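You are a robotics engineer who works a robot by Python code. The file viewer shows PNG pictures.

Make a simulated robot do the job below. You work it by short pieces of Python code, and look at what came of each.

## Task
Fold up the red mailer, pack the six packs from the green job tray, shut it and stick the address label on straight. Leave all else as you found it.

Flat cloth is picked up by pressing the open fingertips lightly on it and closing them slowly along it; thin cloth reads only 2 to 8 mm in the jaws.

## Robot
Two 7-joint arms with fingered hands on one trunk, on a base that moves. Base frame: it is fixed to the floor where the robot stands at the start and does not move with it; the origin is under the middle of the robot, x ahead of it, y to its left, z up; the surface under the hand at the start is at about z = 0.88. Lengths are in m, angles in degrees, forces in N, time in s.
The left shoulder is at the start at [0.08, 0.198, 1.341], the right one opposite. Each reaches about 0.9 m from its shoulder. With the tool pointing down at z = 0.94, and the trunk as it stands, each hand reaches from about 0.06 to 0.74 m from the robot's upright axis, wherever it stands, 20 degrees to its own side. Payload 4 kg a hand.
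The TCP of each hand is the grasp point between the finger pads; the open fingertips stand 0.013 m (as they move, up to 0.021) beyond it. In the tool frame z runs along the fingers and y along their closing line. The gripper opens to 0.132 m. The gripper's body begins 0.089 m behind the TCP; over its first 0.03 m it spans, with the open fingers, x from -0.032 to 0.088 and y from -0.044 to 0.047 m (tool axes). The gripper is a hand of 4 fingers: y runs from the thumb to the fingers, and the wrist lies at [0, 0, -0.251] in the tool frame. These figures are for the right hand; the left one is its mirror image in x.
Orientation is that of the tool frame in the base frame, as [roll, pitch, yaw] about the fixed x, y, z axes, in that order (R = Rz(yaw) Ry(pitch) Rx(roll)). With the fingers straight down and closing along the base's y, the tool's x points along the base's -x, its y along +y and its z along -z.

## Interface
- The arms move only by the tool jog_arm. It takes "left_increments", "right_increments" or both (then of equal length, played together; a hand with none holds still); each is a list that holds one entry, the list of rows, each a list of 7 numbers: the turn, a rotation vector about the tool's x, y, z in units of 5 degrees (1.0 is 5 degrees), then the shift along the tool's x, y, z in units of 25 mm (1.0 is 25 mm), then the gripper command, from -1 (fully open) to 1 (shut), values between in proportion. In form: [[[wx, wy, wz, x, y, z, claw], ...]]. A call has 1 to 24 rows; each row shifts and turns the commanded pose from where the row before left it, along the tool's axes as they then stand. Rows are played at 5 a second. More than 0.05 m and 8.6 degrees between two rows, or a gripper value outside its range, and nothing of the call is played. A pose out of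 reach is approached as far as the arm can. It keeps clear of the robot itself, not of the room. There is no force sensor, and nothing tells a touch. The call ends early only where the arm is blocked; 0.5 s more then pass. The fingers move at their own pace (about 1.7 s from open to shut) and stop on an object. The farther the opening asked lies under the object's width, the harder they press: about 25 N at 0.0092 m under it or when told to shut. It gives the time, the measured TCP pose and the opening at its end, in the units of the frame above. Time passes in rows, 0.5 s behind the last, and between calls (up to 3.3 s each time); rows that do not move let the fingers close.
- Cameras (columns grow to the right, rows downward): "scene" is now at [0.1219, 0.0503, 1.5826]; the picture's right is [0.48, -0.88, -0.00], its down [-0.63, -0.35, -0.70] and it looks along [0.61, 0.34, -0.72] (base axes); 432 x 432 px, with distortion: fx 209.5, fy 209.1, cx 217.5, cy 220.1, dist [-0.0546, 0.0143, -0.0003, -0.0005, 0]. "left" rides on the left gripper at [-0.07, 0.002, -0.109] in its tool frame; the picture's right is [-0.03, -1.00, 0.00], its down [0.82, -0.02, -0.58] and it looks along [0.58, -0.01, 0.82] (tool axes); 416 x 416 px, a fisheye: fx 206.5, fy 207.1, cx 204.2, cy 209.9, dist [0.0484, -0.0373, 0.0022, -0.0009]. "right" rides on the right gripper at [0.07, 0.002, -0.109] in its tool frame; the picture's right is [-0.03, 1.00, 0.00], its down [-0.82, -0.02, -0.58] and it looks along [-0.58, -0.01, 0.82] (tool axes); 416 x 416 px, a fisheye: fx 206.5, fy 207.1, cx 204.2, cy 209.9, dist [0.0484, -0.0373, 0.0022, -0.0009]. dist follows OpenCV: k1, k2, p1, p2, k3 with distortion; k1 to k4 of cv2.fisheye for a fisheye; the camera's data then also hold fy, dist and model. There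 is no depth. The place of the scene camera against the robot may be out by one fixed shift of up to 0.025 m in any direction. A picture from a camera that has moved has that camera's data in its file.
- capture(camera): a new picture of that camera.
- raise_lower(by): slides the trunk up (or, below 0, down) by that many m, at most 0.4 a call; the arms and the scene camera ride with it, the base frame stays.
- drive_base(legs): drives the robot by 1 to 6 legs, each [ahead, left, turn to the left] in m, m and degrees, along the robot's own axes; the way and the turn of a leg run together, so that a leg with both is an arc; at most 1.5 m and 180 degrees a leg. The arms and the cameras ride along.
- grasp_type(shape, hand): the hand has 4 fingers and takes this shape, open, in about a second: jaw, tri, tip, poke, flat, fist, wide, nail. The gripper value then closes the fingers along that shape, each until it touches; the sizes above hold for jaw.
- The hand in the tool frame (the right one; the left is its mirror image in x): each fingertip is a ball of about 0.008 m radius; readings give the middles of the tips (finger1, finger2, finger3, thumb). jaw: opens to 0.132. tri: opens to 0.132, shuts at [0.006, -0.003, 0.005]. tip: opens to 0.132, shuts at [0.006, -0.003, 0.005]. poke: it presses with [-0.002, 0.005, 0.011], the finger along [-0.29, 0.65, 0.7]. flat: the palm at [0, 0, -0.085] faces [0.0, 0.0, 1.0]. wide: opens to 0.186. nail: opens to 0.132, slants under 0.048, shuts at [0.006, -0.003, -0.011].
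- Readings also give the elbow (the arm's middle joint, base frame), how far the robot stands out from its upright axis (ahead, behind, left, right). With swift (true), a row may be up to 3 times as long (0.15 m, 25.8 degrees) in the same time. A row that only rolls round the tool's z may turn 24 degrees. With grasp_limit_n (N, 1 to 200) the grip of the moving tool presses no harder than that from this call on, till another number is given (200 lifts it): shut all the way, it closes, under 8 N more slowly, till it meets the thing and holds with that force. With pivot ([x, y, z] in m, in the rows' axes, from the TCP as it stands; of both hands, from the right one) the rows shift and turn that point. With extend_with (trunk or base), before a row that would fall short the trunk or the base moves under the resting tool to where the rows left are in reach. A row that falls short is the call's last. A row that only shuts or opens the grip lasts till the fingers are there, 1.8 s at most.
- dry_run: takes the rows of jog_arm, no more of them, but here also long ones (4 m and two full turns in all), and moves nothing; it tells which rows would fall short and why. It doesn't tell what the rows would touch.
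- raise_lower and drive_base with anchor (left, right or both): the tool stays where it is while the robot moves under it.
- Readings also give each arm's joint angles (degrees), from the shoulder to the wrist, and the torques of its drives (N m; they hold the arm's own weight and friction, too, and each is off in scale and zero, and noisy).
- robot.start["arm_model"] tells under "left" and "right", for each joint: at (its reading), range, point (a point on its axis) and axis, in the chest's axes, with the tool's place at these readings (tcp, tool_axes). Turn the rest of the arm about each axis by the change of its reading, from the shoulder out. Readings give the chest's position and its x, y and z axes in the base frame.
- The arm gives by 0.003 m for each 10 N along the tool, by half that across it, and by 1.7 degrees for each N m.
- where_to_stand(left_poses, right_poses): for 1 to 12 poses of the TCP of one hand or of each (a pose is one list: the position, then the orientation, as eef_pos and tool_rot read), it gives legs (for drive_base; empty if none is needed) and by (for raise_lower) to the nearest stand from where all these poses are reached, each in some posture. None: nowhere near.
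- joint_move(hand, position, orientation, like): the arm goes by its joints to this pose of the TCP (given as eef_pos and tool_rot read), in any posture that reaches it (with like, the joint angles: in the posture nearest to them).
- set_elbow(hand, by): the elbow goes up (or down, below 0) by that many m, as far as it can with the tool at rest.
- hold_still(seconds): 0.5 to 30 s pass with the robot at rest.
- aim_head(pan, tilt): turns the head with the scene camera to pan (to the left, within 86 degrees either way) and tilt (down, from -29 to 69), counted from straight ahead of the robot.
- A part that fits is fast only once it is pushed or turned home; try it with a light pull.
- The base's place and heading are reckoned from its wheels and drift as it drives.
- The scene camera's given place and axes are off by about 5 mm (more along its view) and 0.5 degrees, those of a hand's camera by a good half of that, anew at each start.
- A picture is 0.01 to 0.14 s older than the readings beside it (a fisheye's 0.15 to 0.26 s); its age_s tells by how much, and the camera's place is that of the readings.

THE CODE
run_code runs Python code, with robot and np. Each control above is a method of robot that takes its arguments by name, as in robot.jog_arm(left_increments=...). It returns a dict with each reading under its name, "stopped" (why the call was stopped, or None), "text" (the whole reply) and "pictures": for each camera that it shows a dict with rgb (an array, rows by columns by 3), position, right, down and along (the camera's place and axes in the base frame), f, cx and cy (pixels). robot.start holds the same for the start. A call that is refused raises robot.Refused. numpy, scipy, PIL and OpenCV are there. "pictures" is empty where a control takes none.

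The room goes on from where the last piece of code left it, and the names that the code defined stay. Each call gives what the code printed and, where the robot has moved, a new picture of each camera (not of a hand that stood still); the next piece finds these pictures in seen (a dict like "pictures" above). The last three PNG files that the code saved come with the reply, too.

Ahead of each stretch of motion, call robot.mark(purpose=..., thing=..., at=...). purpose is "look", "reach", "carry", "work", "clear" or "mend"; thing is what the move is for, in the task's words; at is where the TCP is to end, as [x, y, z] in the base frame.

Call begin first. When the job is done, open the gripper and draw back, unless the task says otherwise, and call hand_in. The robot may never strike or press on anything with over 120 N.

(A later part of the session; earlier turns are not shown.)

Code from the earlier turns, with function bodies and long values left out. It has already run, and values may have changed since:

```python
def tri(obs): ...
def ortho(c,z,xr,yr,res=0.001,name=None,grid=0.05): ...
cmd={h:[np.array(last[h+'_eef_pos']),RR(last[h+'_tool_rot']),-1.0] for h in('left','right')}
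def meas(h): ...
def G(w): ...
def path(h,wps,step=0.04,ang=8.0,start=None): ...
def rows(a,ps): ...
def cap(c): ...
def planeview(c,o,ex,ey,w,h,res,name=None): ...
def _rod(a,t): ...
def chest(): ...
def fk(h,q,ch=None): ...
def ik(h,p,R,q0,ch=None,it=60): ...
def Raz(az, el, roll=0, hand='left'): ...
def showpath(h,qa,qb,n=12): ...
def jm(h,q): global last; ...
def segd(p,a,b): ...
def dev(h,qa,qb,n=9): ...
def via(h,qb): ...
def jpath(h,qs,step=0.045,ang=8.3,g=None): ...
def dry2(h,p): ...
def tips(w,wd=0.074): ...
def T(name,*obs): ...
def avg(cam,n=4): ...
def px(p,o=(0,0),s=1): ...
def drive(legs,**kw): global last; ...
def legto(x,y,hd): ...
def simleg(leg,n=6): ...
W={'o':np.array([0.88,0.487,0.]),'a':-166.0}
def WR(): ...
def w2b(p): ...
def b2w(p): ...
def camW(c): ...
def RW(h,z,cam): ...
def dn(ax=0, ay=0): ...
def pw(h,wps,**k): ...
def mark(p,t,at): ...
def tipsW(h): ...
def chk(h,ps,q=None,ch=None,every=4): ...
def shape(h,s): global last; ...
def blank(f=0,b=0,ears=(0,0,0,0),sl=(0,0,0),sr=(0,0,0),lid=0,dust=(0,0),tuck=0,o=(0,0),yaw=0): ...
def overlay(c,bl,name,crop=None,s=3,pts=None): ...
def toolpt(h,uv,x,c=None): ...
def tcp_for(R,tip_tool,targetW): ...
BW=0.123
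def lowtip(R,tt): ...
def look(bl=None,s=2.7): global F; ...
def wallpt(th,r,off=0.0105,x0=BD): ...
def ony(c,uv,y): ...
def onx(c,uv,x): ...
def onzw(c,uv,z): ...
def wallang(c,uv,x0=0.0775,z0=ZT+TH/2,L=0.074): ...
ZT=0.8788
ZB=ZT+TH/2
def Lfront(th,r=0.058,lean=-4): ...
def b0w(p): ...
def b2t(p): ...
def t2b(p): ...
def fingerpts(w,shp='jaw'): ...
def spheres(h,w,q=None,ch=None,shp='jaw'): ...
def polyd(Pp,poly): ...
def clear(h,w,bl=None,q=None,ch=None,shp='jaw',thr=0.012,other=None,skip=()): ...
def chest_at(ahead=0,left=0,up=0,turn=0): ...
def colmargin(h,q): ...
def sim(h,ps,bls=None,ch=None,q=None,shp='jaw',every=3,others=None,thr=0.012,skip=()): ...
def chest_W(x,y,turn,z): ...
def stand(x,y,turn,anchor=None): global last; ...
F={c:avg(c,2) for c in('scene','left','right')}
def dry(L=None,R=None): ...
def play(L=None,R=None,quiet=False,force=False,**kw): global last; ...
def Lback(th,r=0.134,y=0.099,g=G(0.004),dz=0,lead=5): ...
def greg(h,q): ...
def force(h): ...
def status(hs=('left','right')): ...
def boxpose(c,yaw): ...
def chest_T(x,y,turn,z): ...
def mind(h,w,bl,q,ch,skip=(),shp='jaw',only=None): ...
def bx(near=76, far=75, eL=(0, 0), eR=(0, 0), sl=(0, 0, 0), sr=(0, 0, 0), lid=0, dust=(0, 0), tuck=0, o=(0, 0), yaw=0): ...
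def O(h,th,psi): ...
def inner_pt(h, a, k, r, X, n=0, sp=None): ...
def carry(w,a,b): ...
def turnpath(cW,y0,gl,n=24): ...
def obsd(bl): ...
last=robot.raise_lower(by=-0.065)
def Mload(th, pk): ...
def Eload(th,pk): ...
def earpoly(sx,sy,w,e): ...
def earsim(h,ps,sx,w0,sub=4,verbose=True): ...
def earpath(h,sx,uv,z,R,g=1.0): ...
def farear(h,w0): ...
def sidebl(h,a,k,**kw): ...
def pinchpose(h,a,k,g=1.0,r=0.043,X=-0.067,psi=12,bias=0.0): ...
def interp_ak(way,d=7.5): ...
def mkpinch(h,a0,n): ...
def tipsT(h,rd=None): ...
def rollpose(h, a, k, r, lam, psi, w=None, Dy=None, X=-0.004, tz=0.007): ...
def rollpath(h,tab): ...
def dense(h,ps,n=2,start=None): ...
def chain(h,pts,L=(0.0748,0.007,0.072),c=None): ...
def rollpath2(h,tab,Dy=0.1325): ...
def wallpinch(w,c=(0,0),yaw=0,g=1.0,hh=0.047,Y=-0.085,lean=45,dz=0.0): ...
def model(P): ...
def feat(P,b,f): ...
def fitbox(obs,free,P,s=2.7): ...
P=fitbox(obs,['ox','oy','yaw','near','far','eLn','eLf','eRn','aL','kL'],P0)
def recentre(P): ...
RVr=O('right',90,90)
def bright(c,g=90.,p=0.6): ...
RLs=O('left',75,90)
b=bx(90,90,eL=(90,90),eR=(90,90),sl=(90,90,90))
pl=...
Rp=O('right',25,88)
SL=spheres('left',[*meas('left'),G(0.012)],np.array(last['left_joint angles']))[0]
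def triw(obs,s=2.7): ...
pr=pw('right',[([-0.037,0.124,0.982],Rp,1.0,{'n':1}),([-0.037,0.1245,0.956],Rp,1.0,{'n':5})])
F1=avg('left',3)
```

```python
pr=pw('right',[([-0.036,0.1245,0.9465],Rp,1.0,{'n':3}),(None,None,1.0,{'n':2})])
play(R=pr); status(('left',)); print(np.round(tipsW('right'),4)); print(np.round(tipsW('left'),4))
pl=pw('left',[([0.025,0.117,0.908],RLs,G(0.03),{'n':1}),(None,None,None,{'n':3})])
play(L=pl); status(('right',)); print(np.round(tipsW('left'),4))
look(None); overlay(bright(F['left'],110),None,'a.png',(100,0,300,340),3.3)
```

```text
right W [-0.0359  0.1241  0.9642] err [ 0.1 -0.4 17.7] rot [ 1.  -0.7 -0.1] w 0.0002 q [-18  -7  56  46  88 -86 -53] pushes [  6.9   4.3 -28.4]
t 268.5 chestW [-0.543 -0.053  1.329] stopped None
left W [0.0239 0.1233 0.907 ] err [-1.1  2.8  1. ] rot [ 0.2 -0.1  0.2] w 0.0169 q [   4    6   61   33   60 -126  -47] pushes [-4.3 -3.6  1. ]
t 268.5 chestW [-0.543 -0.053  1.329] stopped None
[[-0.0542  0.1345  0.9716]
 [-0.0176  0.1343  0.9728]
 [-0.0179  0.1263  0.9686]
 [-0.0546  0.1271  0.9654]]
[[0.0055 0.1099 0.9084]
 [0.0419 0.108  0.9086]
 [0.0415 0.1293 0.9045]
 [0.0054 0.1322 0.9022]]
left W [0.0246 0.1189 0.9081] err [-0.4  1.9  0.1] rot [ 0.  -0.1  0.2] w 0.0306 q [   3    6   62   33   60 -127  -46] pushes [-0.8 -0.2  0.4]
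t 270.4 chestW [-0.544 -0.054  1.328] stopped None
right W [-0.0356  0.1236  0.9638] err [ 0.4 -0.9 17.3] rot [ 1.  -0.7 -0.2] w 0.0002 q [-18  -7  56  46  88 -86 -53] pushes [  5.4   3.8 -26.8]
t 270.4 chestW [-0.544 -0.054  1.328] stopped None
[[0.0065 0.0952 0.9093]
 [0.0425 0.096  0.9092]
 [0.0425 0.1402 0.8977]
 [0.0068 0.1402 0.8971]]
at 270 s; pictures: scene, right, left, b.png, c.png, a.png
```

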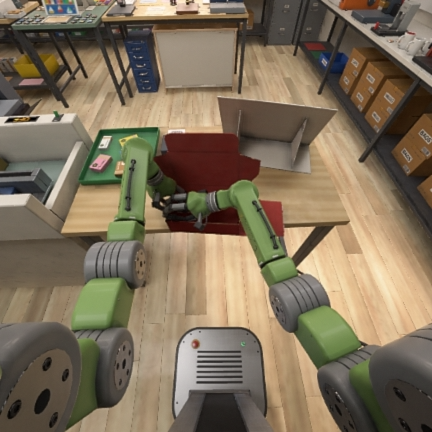

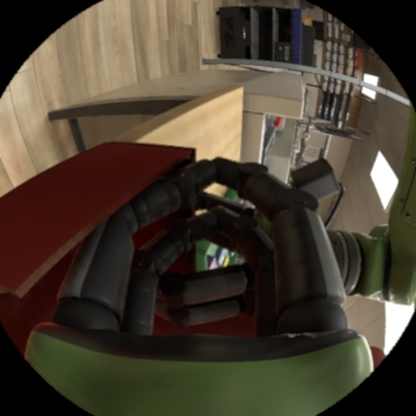

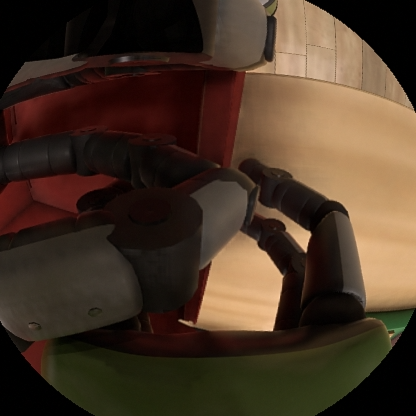

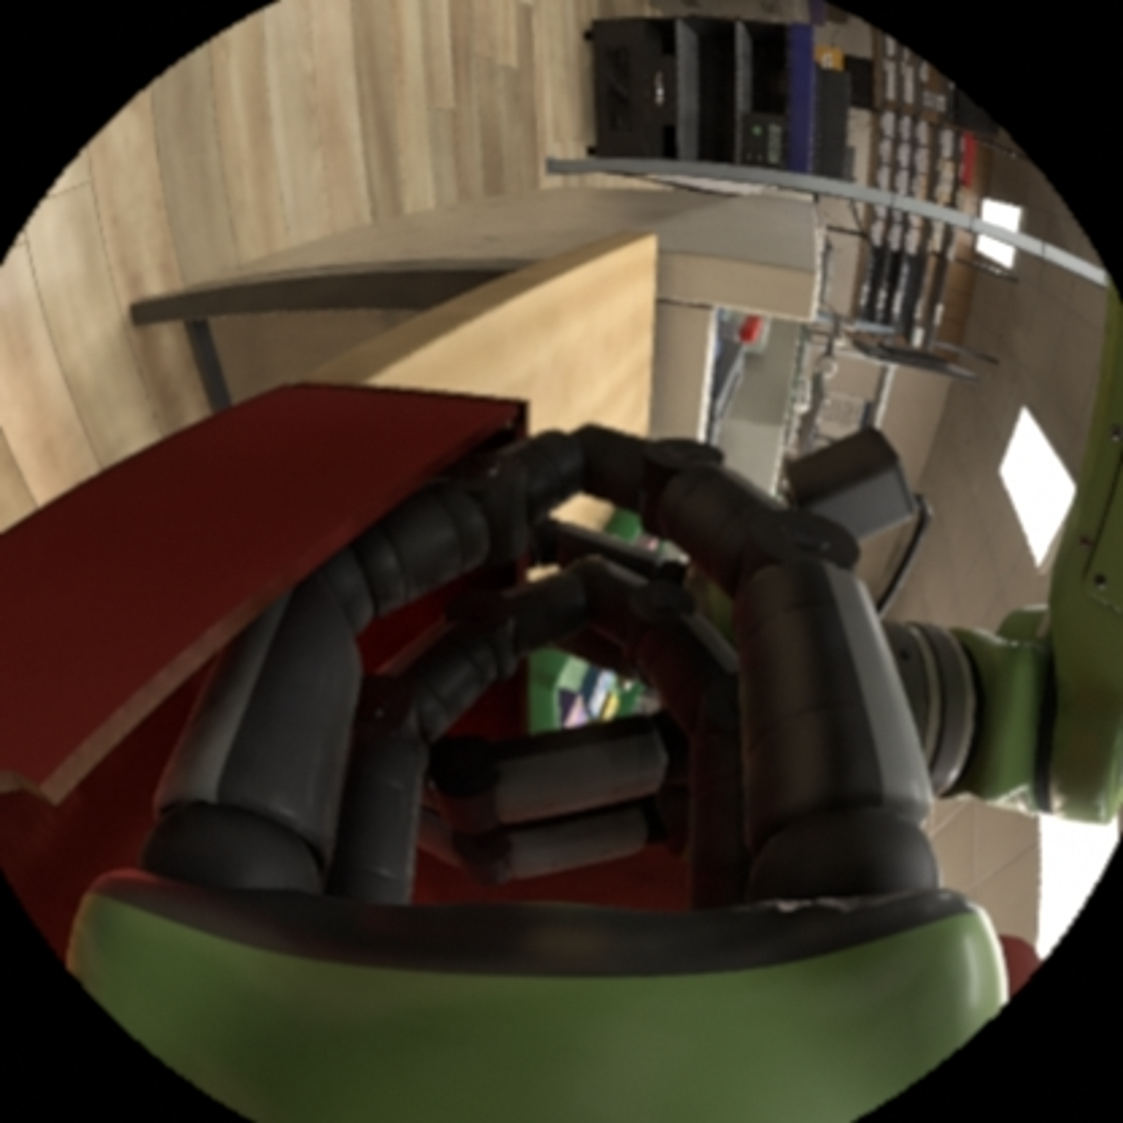

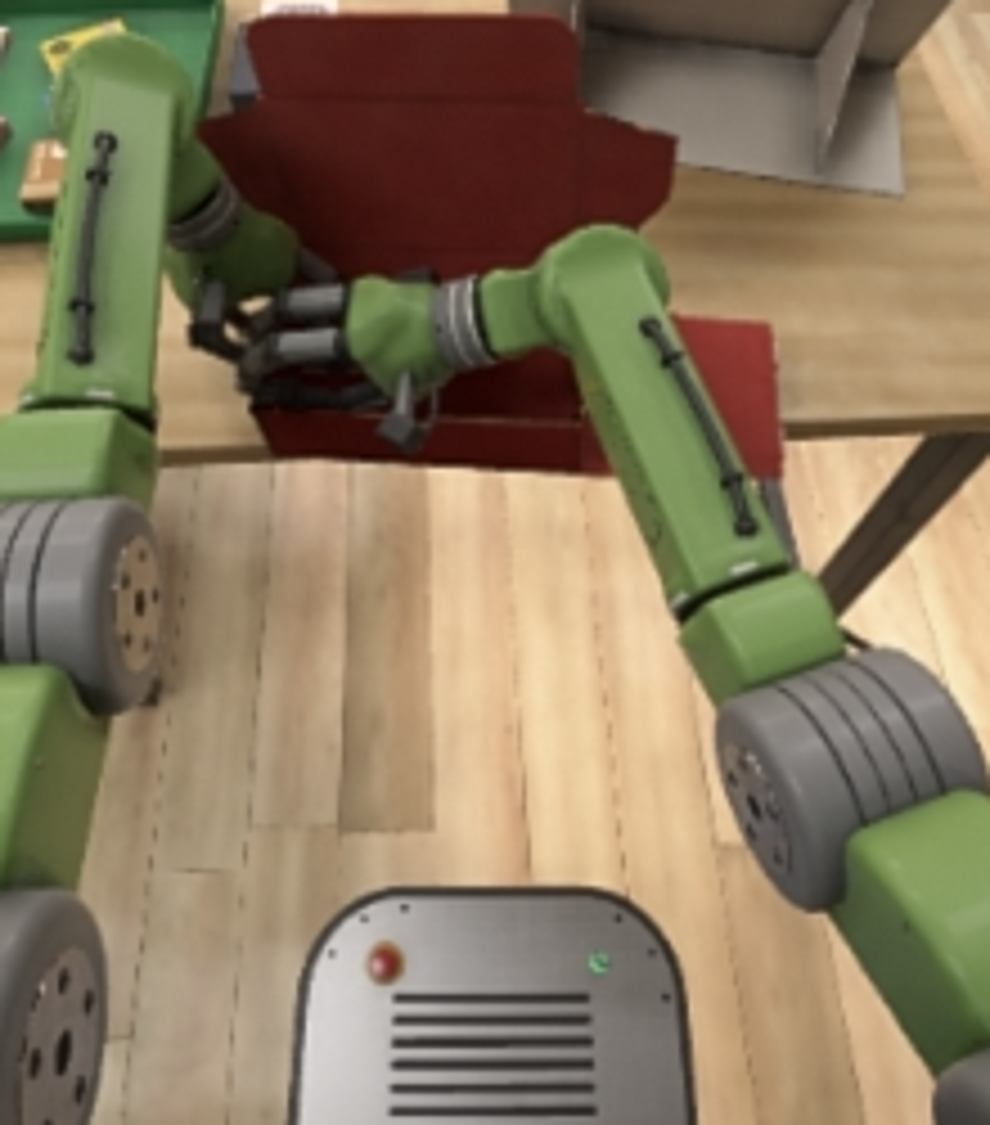

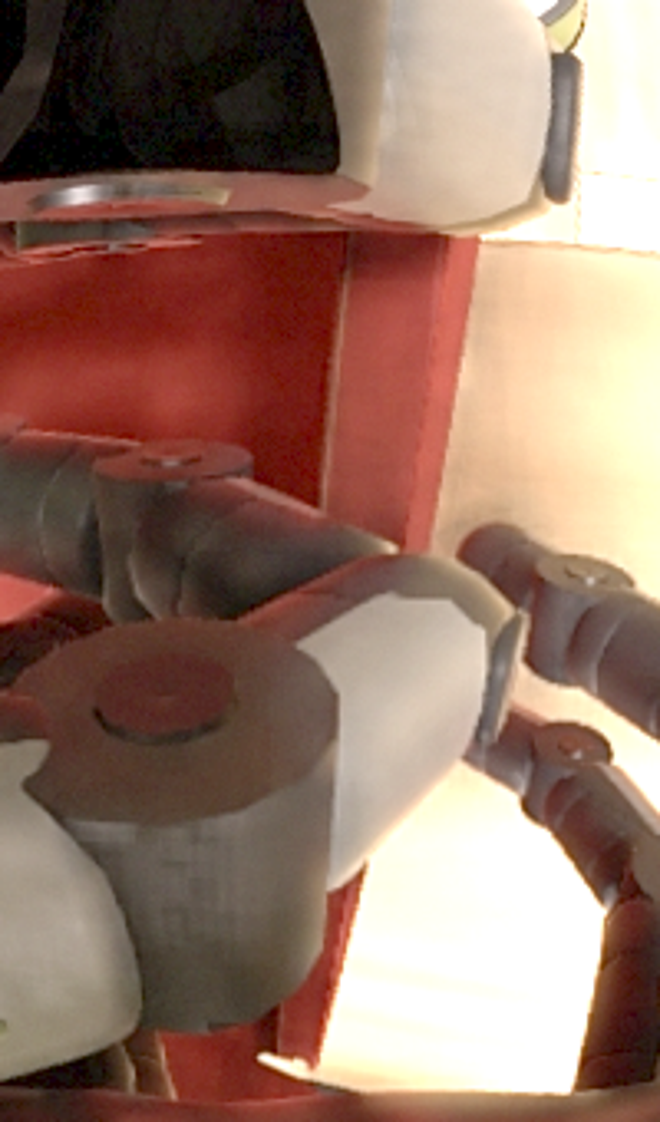

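```python
pr=pw('right',[([-0.038,0.123,0.982],Rp,1.0,{'n':3}),([-0.04,0.07,1.0],O('right',30,88),None,{'n':2}),([-0.02,-0.03,1.0],O('right',42,86),None,{'n':3})])
mark('clear','left inner wall of the mailer',b2w(pr[-1][0]))
play(R=pr); status(('left',)); print(np.round(tipsW('left'),4))
look(None); overlay(bright(F['left'],110),None,'a.png',(60,0,300,340),3.3); overlay(bright(F['right'],130),None,'b.png',(130,40,350,260),5)
```

```text
right W [-0.0224 -0.0306  1.001 ] err [-2.4 -0.6  1. ] rot [-0.2  0.2  0.3] w 0.0002 q [  -3  -16   73   50   87 -117  -34] pushes [ 0.7  0.7 -0.4]
t 272.8 chestW [-0.538 -0.052  1.329] stopped None
left W [0.0252 0.1195 0.907 ] err [ 0.2  2.5 -1. ] rot [-0.   0.   0.1] w 0.03 q [   3    5   62   34   60 -127  -46] pushes [-0.1  0.2  0.4]
t 272.8 chestW [-0.538 -0.052  1.329] stopped None
[[0.0071 0.0958 0.9083]
 [0.0431 0.0965 0.9081]
 [0.0431 0.1408 0.8966]
 [0.0074 0.1409 0.896 ]]
at 273 s; pictures: scene, right, c.png, a.png, b.png
```

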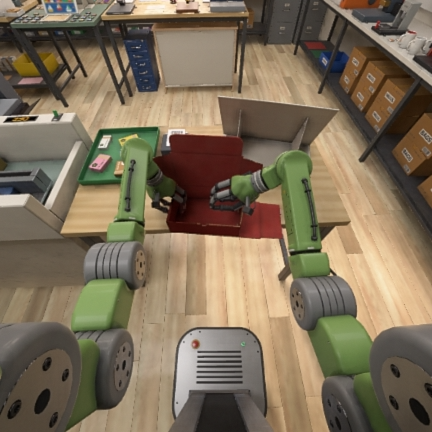

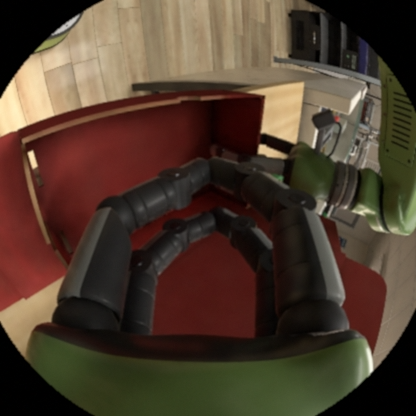

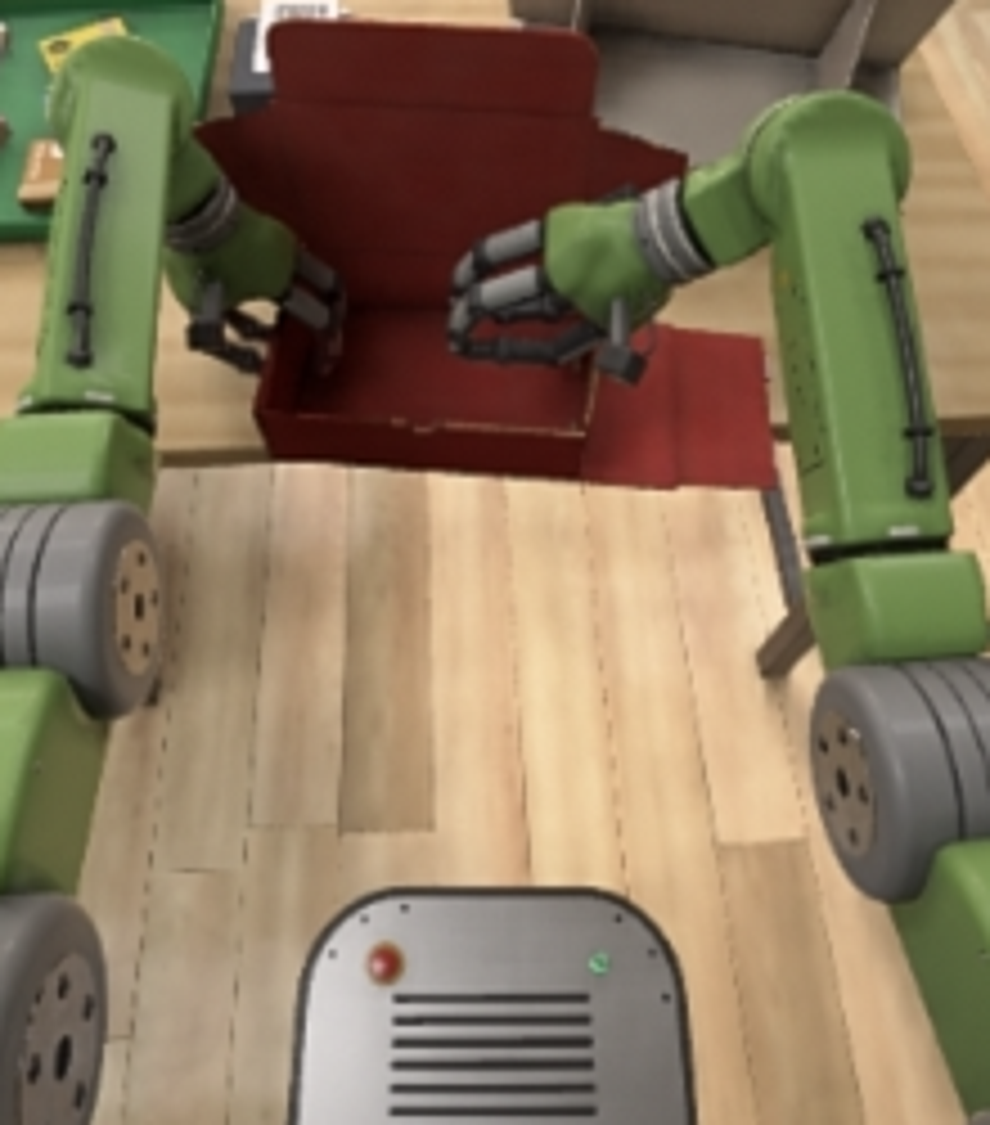

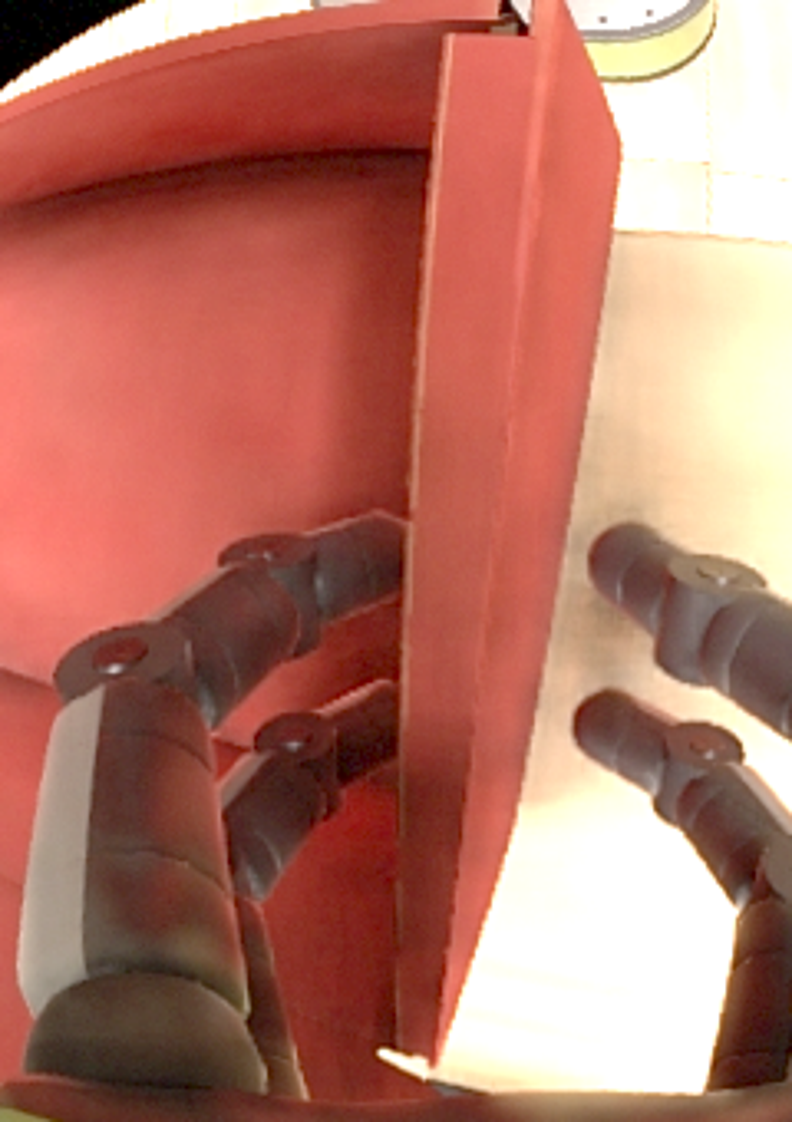

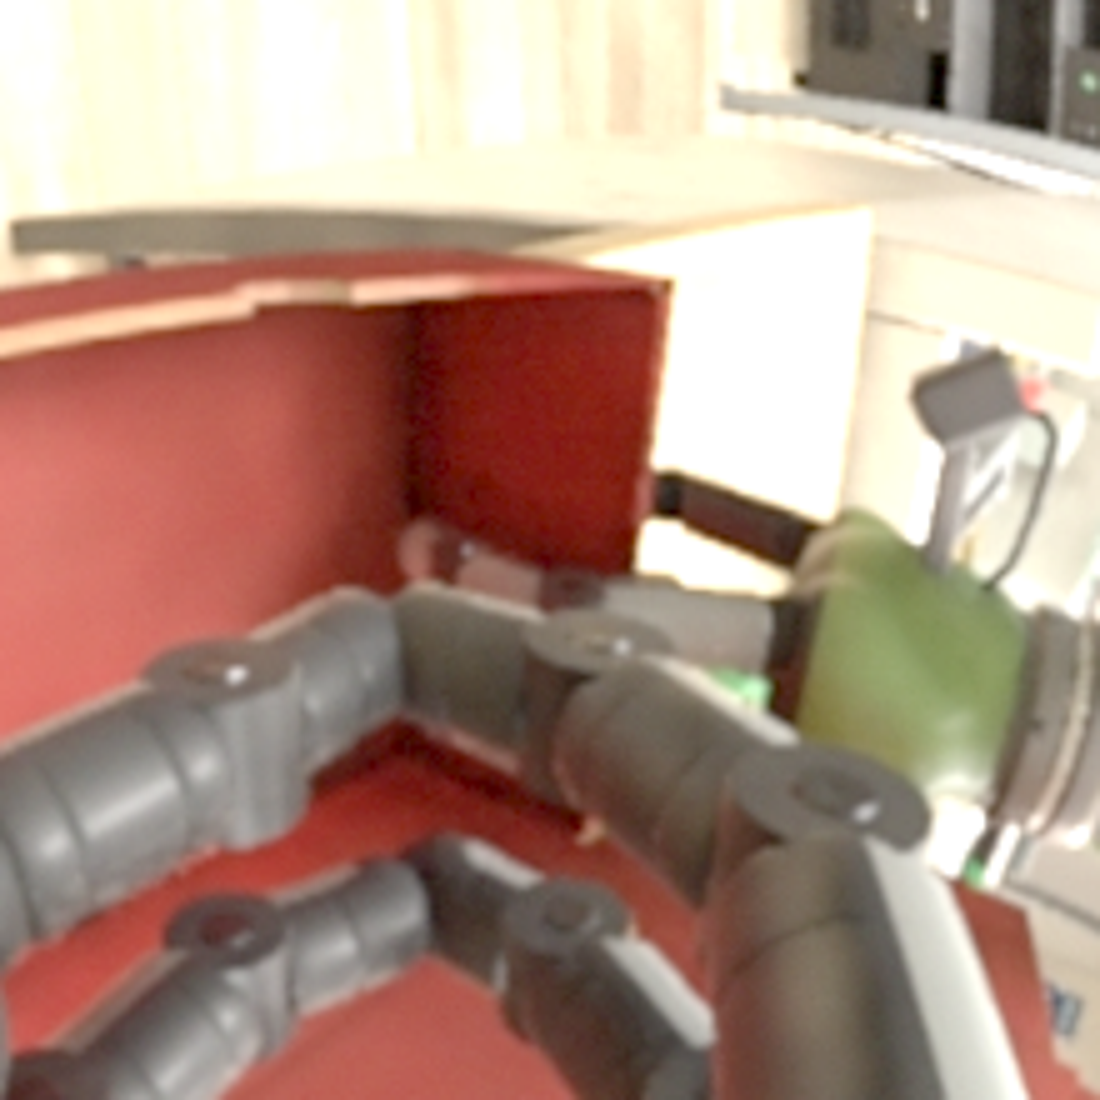

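```python
P.update(ox=0.006,oy=0.002,yaw=-3.5,near=88,far=88,aL=90,kL=180,eLn=90,eLf=90,eRn=88,eRf=88)
b=model(P); overlay(F['left'],b,'a.png',None,2.7); overlay(F['right'],b,'b.png',None,2.7)
ortho(camW(F['scene']),ZT,(-0.2,0.3),(-0.4,0.3),0.0007,'c.png')
```

```text
at 273 s; pictures: a.png, b.png, c.png
```

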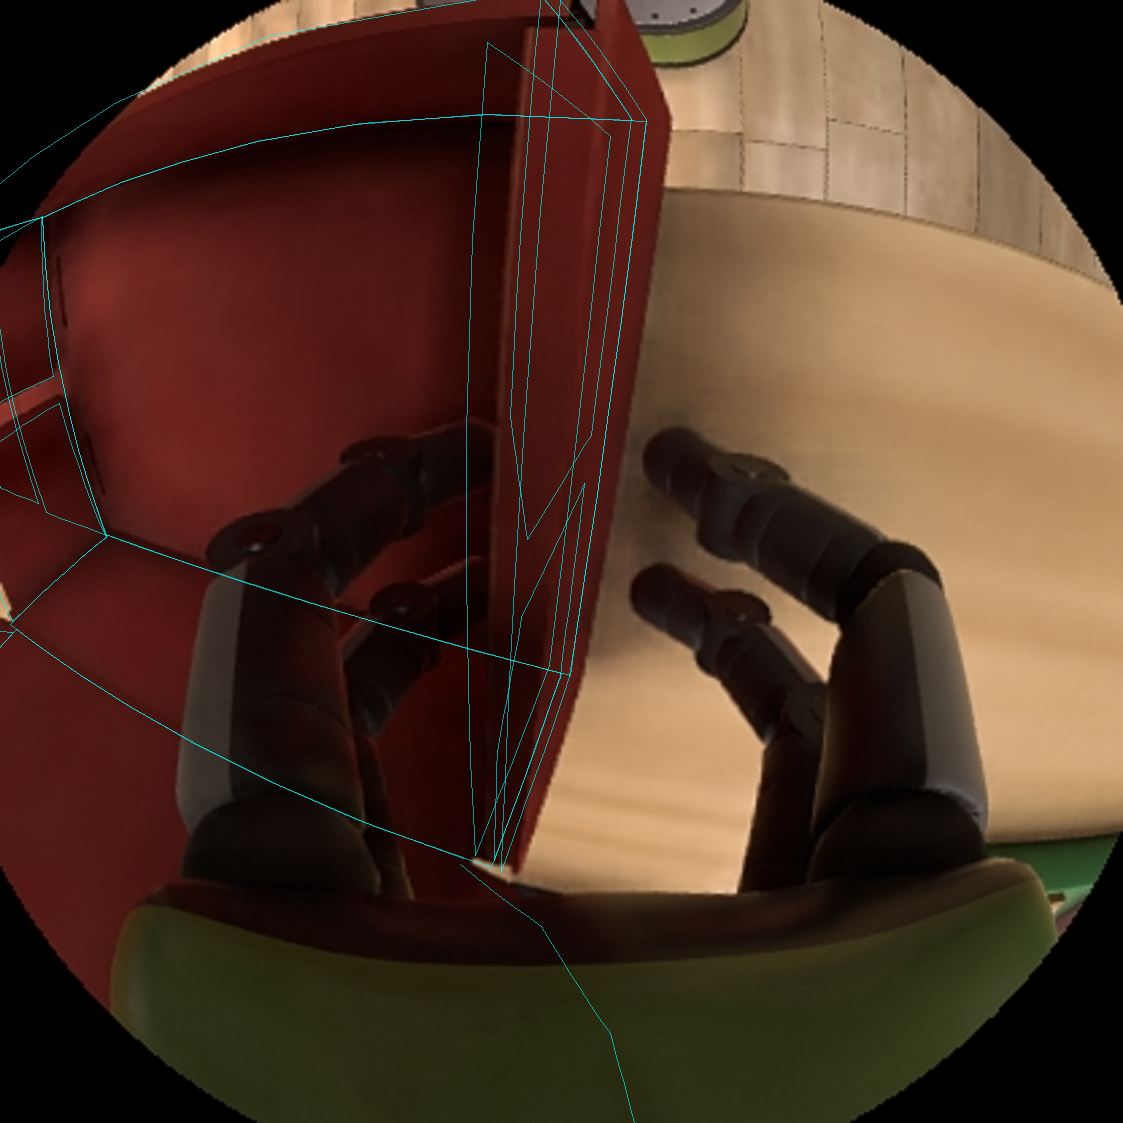

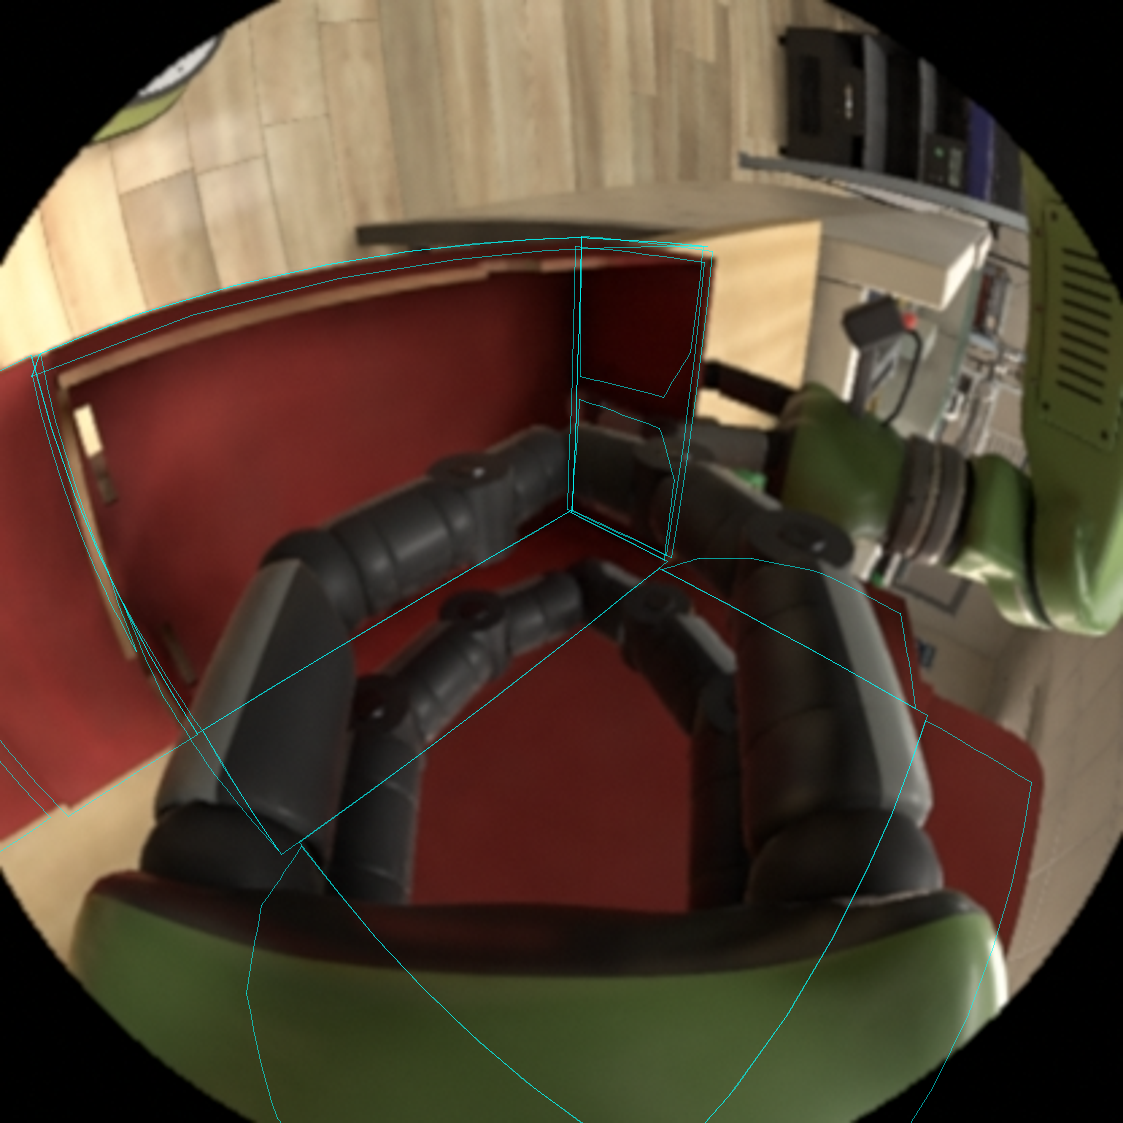

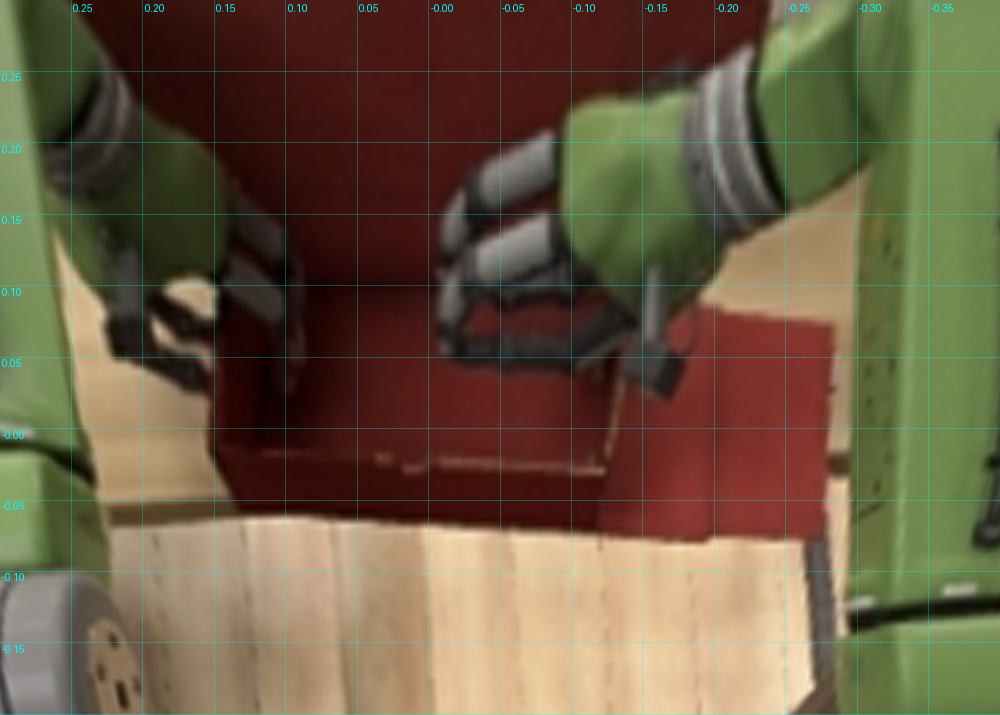

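```python
obs=[('left',(671,120),('outerR',1)),('left',(517,872),('outerR',3)),('left',(59,255),(-0.058,-0.1175)),('left',(66,326),(-0.026,-0.1175)),('left',(88,435),(0.026,-0.1175)),('left',(104,496),(0.058,-0.1175)),
('right',(713,258),('outerR',2)),('right',(82,406),(-0.058,-0.1175)),('right',(110,502),(-0.026,-0.1175)),('right',(168,622),(0.026,-0.1175)),('right',(75,815),('outerL',3)),('right',(62,380),('front',2))]
P=fitbox(obs,['ox','oy','yaw','near'],P)
recentre(P)
print('table edge',[np.round(b2w(t2b([-0.131,y,ZT])),3) for y in(-0.3,0,0.2)], 'chest',np.round(b2w(last['chest position']),3), 'heading rel',last['robot x, y, heading'][2]-W['a'])
print([np.round(onzw(F['right'],px(p,s=2.7),ZT),3) for p in((590,237),(700,230),(818,222))])
print([np.round(onzw(F['left'],px(p,s=2.7),ZT),3) for p in((670,188),(900,215),(1100,275))])
way=[(0,0),(8,10),(10,30),(10,50),(8,75),(7,100),(30,75),(55,53),(78,40),(90,33)]
q0=np.array(last['right_joint angles']); cW=b2w(last['chest position']); hd=last['robot x, y, heading'][2]-W['a']
for (x,y,t,z,psi) in [(cW[0],cW[1],hd,1.329,45),(cW[0],cW[1],hd,1.329,60),(cW[0],cW[1],hd,1.25,45),(-0.62,cW[1],hd,1.3,45)]:
    ch=chest_W(x,y,t,z); q=q0; print('stand',np.round([x,y,t,z]  ,3),psi)
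    for a,k in way:
        p=pinchpose('right',a,k,r=0.046,X=-0.056,psi=psi); q,e,an=ik('right',p[0],p[1],q,ch)
        print('  ',a,k,np.round(q).astype(int),'%.3f %.1f col %.3f'%(e,an,colmargin('right',q)))
```

```text
{'ox': np.float64(0.0052), 'oy': np.float64(0.0073), 'yaw': np.float64(-3.8), 'near': np.float64(91.7)}
[[0.8, 0.4], [1.0, 1.4], [-1.5, 1.8], [-1.2, 1.0], [-1.2, 0.1], [-0.8, -0.3], [2.0, -2.7], [-0.5, 1.3], [0.1, -0.7], [-1.8, 0.1], [-0.5, -2.2], [-0.2, 0.0]]
table edge [array([-0.014, -0.331,  0.879]), array([-0.047, -0.033,  0.879]), array([-0.069,  0.166,  0.879])] chest [-0.538 -0.095  1.329] heading rel 4.962274853461622
[array([-0.081,  0.126,  0.879]), array([-0.088,  0.247,  0.879]), array([-0.113,  0.518,  0.879])]
[array([-0.067,  0.124,  0.879]), array([-0.073,  0.175,  0.879]), array([-0.083,  0.234,  0.879])]
stand [-0.538 -0.095  4.962  1.329] 45
   0 0 [ 39 -31  44  55 123 -96 -84] 0.000 0.0 col 0.039
   8 10 [ 37 -43  53  70 105 -88 -84] 0.000 0.0 col 0.004
   10 30 [ 28 -54  61  84  80 -76 -83] 0.000 0.0 col 0.000
   10 50 [ 12 -61  66  93  50 -66 -75] 0.000 0.0 col 0.000
   8 75 [-10 -62  70  93  11 -67 -52] 0.000 0.0 col 0.064
   7 100 [-31 -54  73  82 -13 -86 -34] 0.000 0.0 col 0.131
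   30 75 [-31 -55  76  85  -9 -90 -34] 0.000 0.0 col 0.133
   55 53 [-37 -51  80  80 -10 -99 -30] 0.000 0.0 col 0.147
   78 40 [ -45  -40   81   67  -13 -110  -24] 0.000 0.0 col 0.158
   90 33 [ -49  -34   79   60  -15 -115  -22] 0.000 0.0 col 0.155
stand [-0.538 -0.095  4.962  1.329] 60
   0 0 [  40  -18   44   40  126 -116  -75] 0.000 0.0 col 0.083
   8 10 [  38  -33   58   57  109 -108  -73] 0.000 0.0 col 0.034
   10 30 [  29  -44   67   74   85 -100  -70] 0.000 0.0 col 0.001
   10 50 [ 15 -51  71  85  60 -94 -63] 0.000 0.0 col 0.000
   8 75 [ -6 -51  74  87  29 -96 -48] 0.000 0.0 col 0.048
   7 100 [ -27  -42   75   76    6 -109  -32] 0.000 0.0 col 0.108
   30 75 [ -27  -43   79   77   10 -113  -31] 0.000 0.0 col 0.109
   55 53 [ -33  -38   82   71   10 -121  -25] 0.000 0.0 col 0.119
   78 40 [ -41  -27   82   57    6 -130  -17] 0.000 0.0 col 0.125
   90 33 [ -45  -20   79   50    4 -134  -14] 0.000 0.0 col 0.120
stand [-0.538 -0.095  4.962  1.25 ] 45
   0 0 [ 39 -42  55  67 120 -95 -72] 0.000 0.0 col 0.006
   8 10 [ 37 -51  63  79 103 -91 -71] 0.000 0.0 col 0.000
   10 30 [ 28 -59  69  93  79 -84 -70] 0.000 0.0 col 0.000
   10 50 [ 12 -63  73 101  51 -79 -63] 0.000 0.0 col 0.000
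   8 75 [-10 -63  77 101  18 -84 -48] 0.000 0.0 col 0.064
   7 100 [-31 -55  80  89  -6 -99 -37] 0.000 0.0 col 0.132
   30 75 [ -31  -55   84   90   -2 -104  -35] 0.000 0.0 col 0.133
   55 53 [ -37  -50   88   84   -3 -112  -31] 0.000 0.0 col 0.146
   78 40 [ -45  -39   89   69   -8 -121  -27] 0.000 0.0 col 0.156
   90 33 [ -49  -33   88   62  -11 -124  -25] 0.000 0.0 col 0.154
stand [-0.62  -0.095  4.962  1.3  ] 45
   0 0 [ 31 -20  43  50 120 -85 -83] 0.000 0.0 col 0.073
   8 10 [ 29 -30  54  62 100 -80 -79] 0.000 0.0 col 0.040
   10 30 [ 22 -39  63  74  75 -74 -74] 0.000 0.0 col 0.012
   10 50 [ 10 -43  69  80  48 -72 -66] 0.000 0.0 col 0.000
   8 75 [ -6 -43  72  80  18 -76 -54] 0.000 0.0 col 0.045
   7 100 [-22 -36  72  72  -7 -86 -45] 0.000 0.0 col 0.088
   30 75 [-23 -36  75  73  -4 -91 -44] 0.000 0.0 col 0.090
   55 53 [-28 -32  77  70  -5 -98 -40] 0.000 0.0 col 0.099
   78 40 [ -36  -22   75   60  -12 -105  -36] 0.000 0.0 col 0.106
   90 33 [ -40  -17   73   54  -16 -108  -34] 0.000 0.0 col 0.103
at 273 s; pictures: none, as the robot has not moved
```

```python
def upose(h,a,k,r,th,psi,X,w=0.0,n=0.0093):
    # the upper fingertips' middle on the inner panel's outer face
    s=1 if h=='left' else -1; R=O(h,th,psi); Rw=WR().inv()*R
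    y=Rw.apply([0,1,0]); sg=1 if y[2]-s*y[1]>0 else -1
    U=inner_pt(h,a,k,r,X,n); return [w2b(U-Rw.apply([0,sg*(w/2+0.006),0.0045])),R,G(w)]
A=[upose('right',-7,0,0.056,15,62,-0.062),upose('right',0,0,0.056,15,62,-0.060),upose('right',10,0,0.055,16,64,-0.057),upose('right',22,0,0.054,19,68,-0.052),upose('right',36,0,0.052,24,75,-0.038),upose('right',52,0,0.05,31,82,-0.018),upose('right',68,3,0.05,38,87,-0.006,0.01),upose('right',84,8,0.051,44,88,-0.004,0.025)]
tab=[(90,25,0.053,41,88,0.035,None),(90,46,0.055,35,88,None,0.146),(90,68,0.055,28,88,None,0.141),(90,85,0.055,24,88,None,0.137)]
C=rollpath('right',tab)
q=np.array(last['right_joint angles'])
pre=[w2b(b2w(A[0][0])+[-0.012,-0.035,0.0]),O('right',15,62),1.0]
for p in [pre]+A:
    q,e,an=ik('right',p[0],p[1],q); S,N=spheres('right',p,q); Pw=b2w(S[:,:3])
    for a in np.arange(0,100,0.5):
        bb=sidebl('right',a,0); d=np.minimum(polyd(Pw,bb['innerL']),polyd(Pw,bb['outerL']))-S[:,3]
        side=((Pw-[0,-BW,ZB])@[0,np.sin(np.radians(a)),np.cos(np.radians(a))])
        j=np.argmin(d)
        if d[j]>0.0005 and side[N=='tip'].max()<0: break
    print(np.round(b2w(p[0]),3),np.round(q).astype(int),'%.3f %.1f col %.3f'%(e,an,colmargin('right',q)),'a',a,N[j],np.round(Pw[j],3),clear('right',p,None,q,thr=0.02))
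sim('right',C,None,q=q,every=1)
```

```text
90 25 U [-0.108  1.012] D [-0.146  0.979] w 0.035
90 46 U [-0.087  1.005] D [-0.146  0.964] w 0.056
90 68 U [-0.072  0.989] D [-0.141  0.952] w 0.063
90 85 U [-0.064  0.973] D [-0.137  0.94 ] w 0.064
[-0.076 -0.298  0.849] [  47  -18   48   41  114 -121  -78] 0.000 0.0 col 0.087 a 0.0 dist [-0.093 -0.289  0.859] []
[-0.064 -0.263  0.849] [  41  -21   48   45  112 -113  -80] 0.000 0.0 col 0.074 a 2.0 dist [-0.056 -0.28   0.875] ['tip-table 16']
[-0.062 -0.265  0.866] [  41  -23   51   46  113 -114  -77] 0.000 0.0 col 0.067 a 7.5 dist [-0.054 -0.283  0.892] ['tip-table 14']
[-0.059 -0.264  0.889] [  40  -24   54   48  113 -117  -71] 0.000 0.0 col 0.062 a 16.5 mid [-0.087 -0.273  0.919] ['tip-table 12']
[-0.054 -0.258  0.917] [  38  -25   59   50  113 -121  -64] 0.000 0.0 col 0.058 a 29.0 mid [-0.081 -0.267  0.948] []
[-0.039 -0.242  0.947] [  32  -22   64   49  111 -126  -55] 0.000 0.0 col 0.067 a 41.0 dist [-0.061 -0.245  0.971] []
[-0.019 -0.218  0.974] [  25  -16   68   46  108 -131  -46] 0.000 0.0 col 0.080 a 55.5 dist [-0.039 -0.219  1.   ] []
[-0.006 -0.189  0.993] [  18  -11   71   43  103 -134  -38] 0.000 0.0 col 0.085 a 70.5 dist [-0.025 -0.183  1.015] []
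[-0.004 -0.155  1.001] [  11  -11   74   45   96 -132  -33] 0.000 0.0 col 0.075 a 88.5 tip [-0.022 -0.136  1.012] []
r 0 [-0.004 -0.13   0.999] [   6  -11   74   47   90 -130  -30]   
r 1 [-0.004 -0.119  0.988] [   2  -11   73   48   83 -130  -28]   
r 2 [-0.004 -0.108  0.974] [  -3   -9   72   49   75 -130  -26]   
r 3 [-0.004 -0.102  0.961] [  -6   -8   70   49   70 -129  -26]
at 273 s; pictures: none, as the robot has not moved
```

```python
RV=O('left',90,90); pL=b2w(cmd['left'][0])
pl=pw('left',[(pL+[-0.008,0.004,0.07],O('left',82,90),G(0.04),{'n':3}),([0.008,0.075,0.982],O('left',87,90),G(0.05),{'n':2}),([0.004,0.045,0.95],RV,G(0.06),{'n':2}),([0.004,0.045,0.90],RV,None,{'n':2}),([0.004,0.045,0.879],RV,None,{'n':3})])
A[0]=upose('right',-10,0,0.056,15,62,-0.062)
pre=[w2b([-0.078,-0.302,0.846]),O('right',15,62),1.0]
pr=pw('right',[([-0.04,-0.17,0.995],O('right',38,78),1.0,{'n':4}),([-0.07,-0.285,0.94],O('right',24,68),None,{'n':4}),([-0.082,-0.312,0.885],O('right',17,63),None,{'n':2}),(b2w(pre[0]),pre[1],None,{'n':2})])
b=model(P)
sim('left',pl,b,every=6,skip=('base',),thr=0.006); sim('right',pr,b,every=4)
mark('reach','right side wall of the mailer',b2w(pr[-1][0]))
play(L=pl,R=pr,grasp_limit_n=200); print(np.round(tipsW('left'),4))
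look(b)
```

```text
l 0 [0.01  0.112 0.931] [   2    5   66   33   61 -131  -44]   tip-frontearR 6 | tip-outerR 3
l 6 [0.004 0.045 0.95 ] [ -12    4   70   33   51 -135  -32]   
l 9 [0.004 0.045 0.893] [ -12    4   60   36   44 -126  -38]   tip-table 1
l 10 [0.004 0.045 0.886] [ -12    4   59   37   44 -125  -39]   tip-table -6
l 11 [0.004 0.045 0.879] [ -12    5   58   37   43 -123  -40]   tip-table -8
r 0 [-0.027 -0.072  0.999] [   1  -20   74   54   88 -117  -36]   
r 4 [-0.048 -0.199  0.981] [  23  -33   74   61   99 -121  -48]   
r 8 [-0.076 -0.298  0.912] [  45  -27   62   49  115 -127  -64]   
r 11 [-0.078 -0.302  0.846] [  48  -18   48   40  114 -122  -78]   
left W [0.0053 0.047  0.8975] err [ 1.3  2.  18.5] rot [-0.3 -0.8  0.3] w 0.0588 q [ -12    5   60   37   44 -126  -39] pushes [  7.   -1.5 -36.3]
right W [-0.0806 -0.3001  0.8475] err [-2.6  1.9  1.5] rot [-0.1 -0.4 -0. ] w 0.0002 q [  48  -18   49   40  114 -121  -79] pushes [ 0.9  0.6 -1. ]
t 276.5 chestW [-0.545 -0.097  1.329] stopped None
[[-0.0125  0.01    0.8928]
 [ 0.0238  0.0102  0.8918]
 [ 0.0225  0.0847  0.8929]
 [-0.0126  0.0845  0.8924]]
at 276 s; pictures: scene, right, left, a.png, b.png, c.png
```

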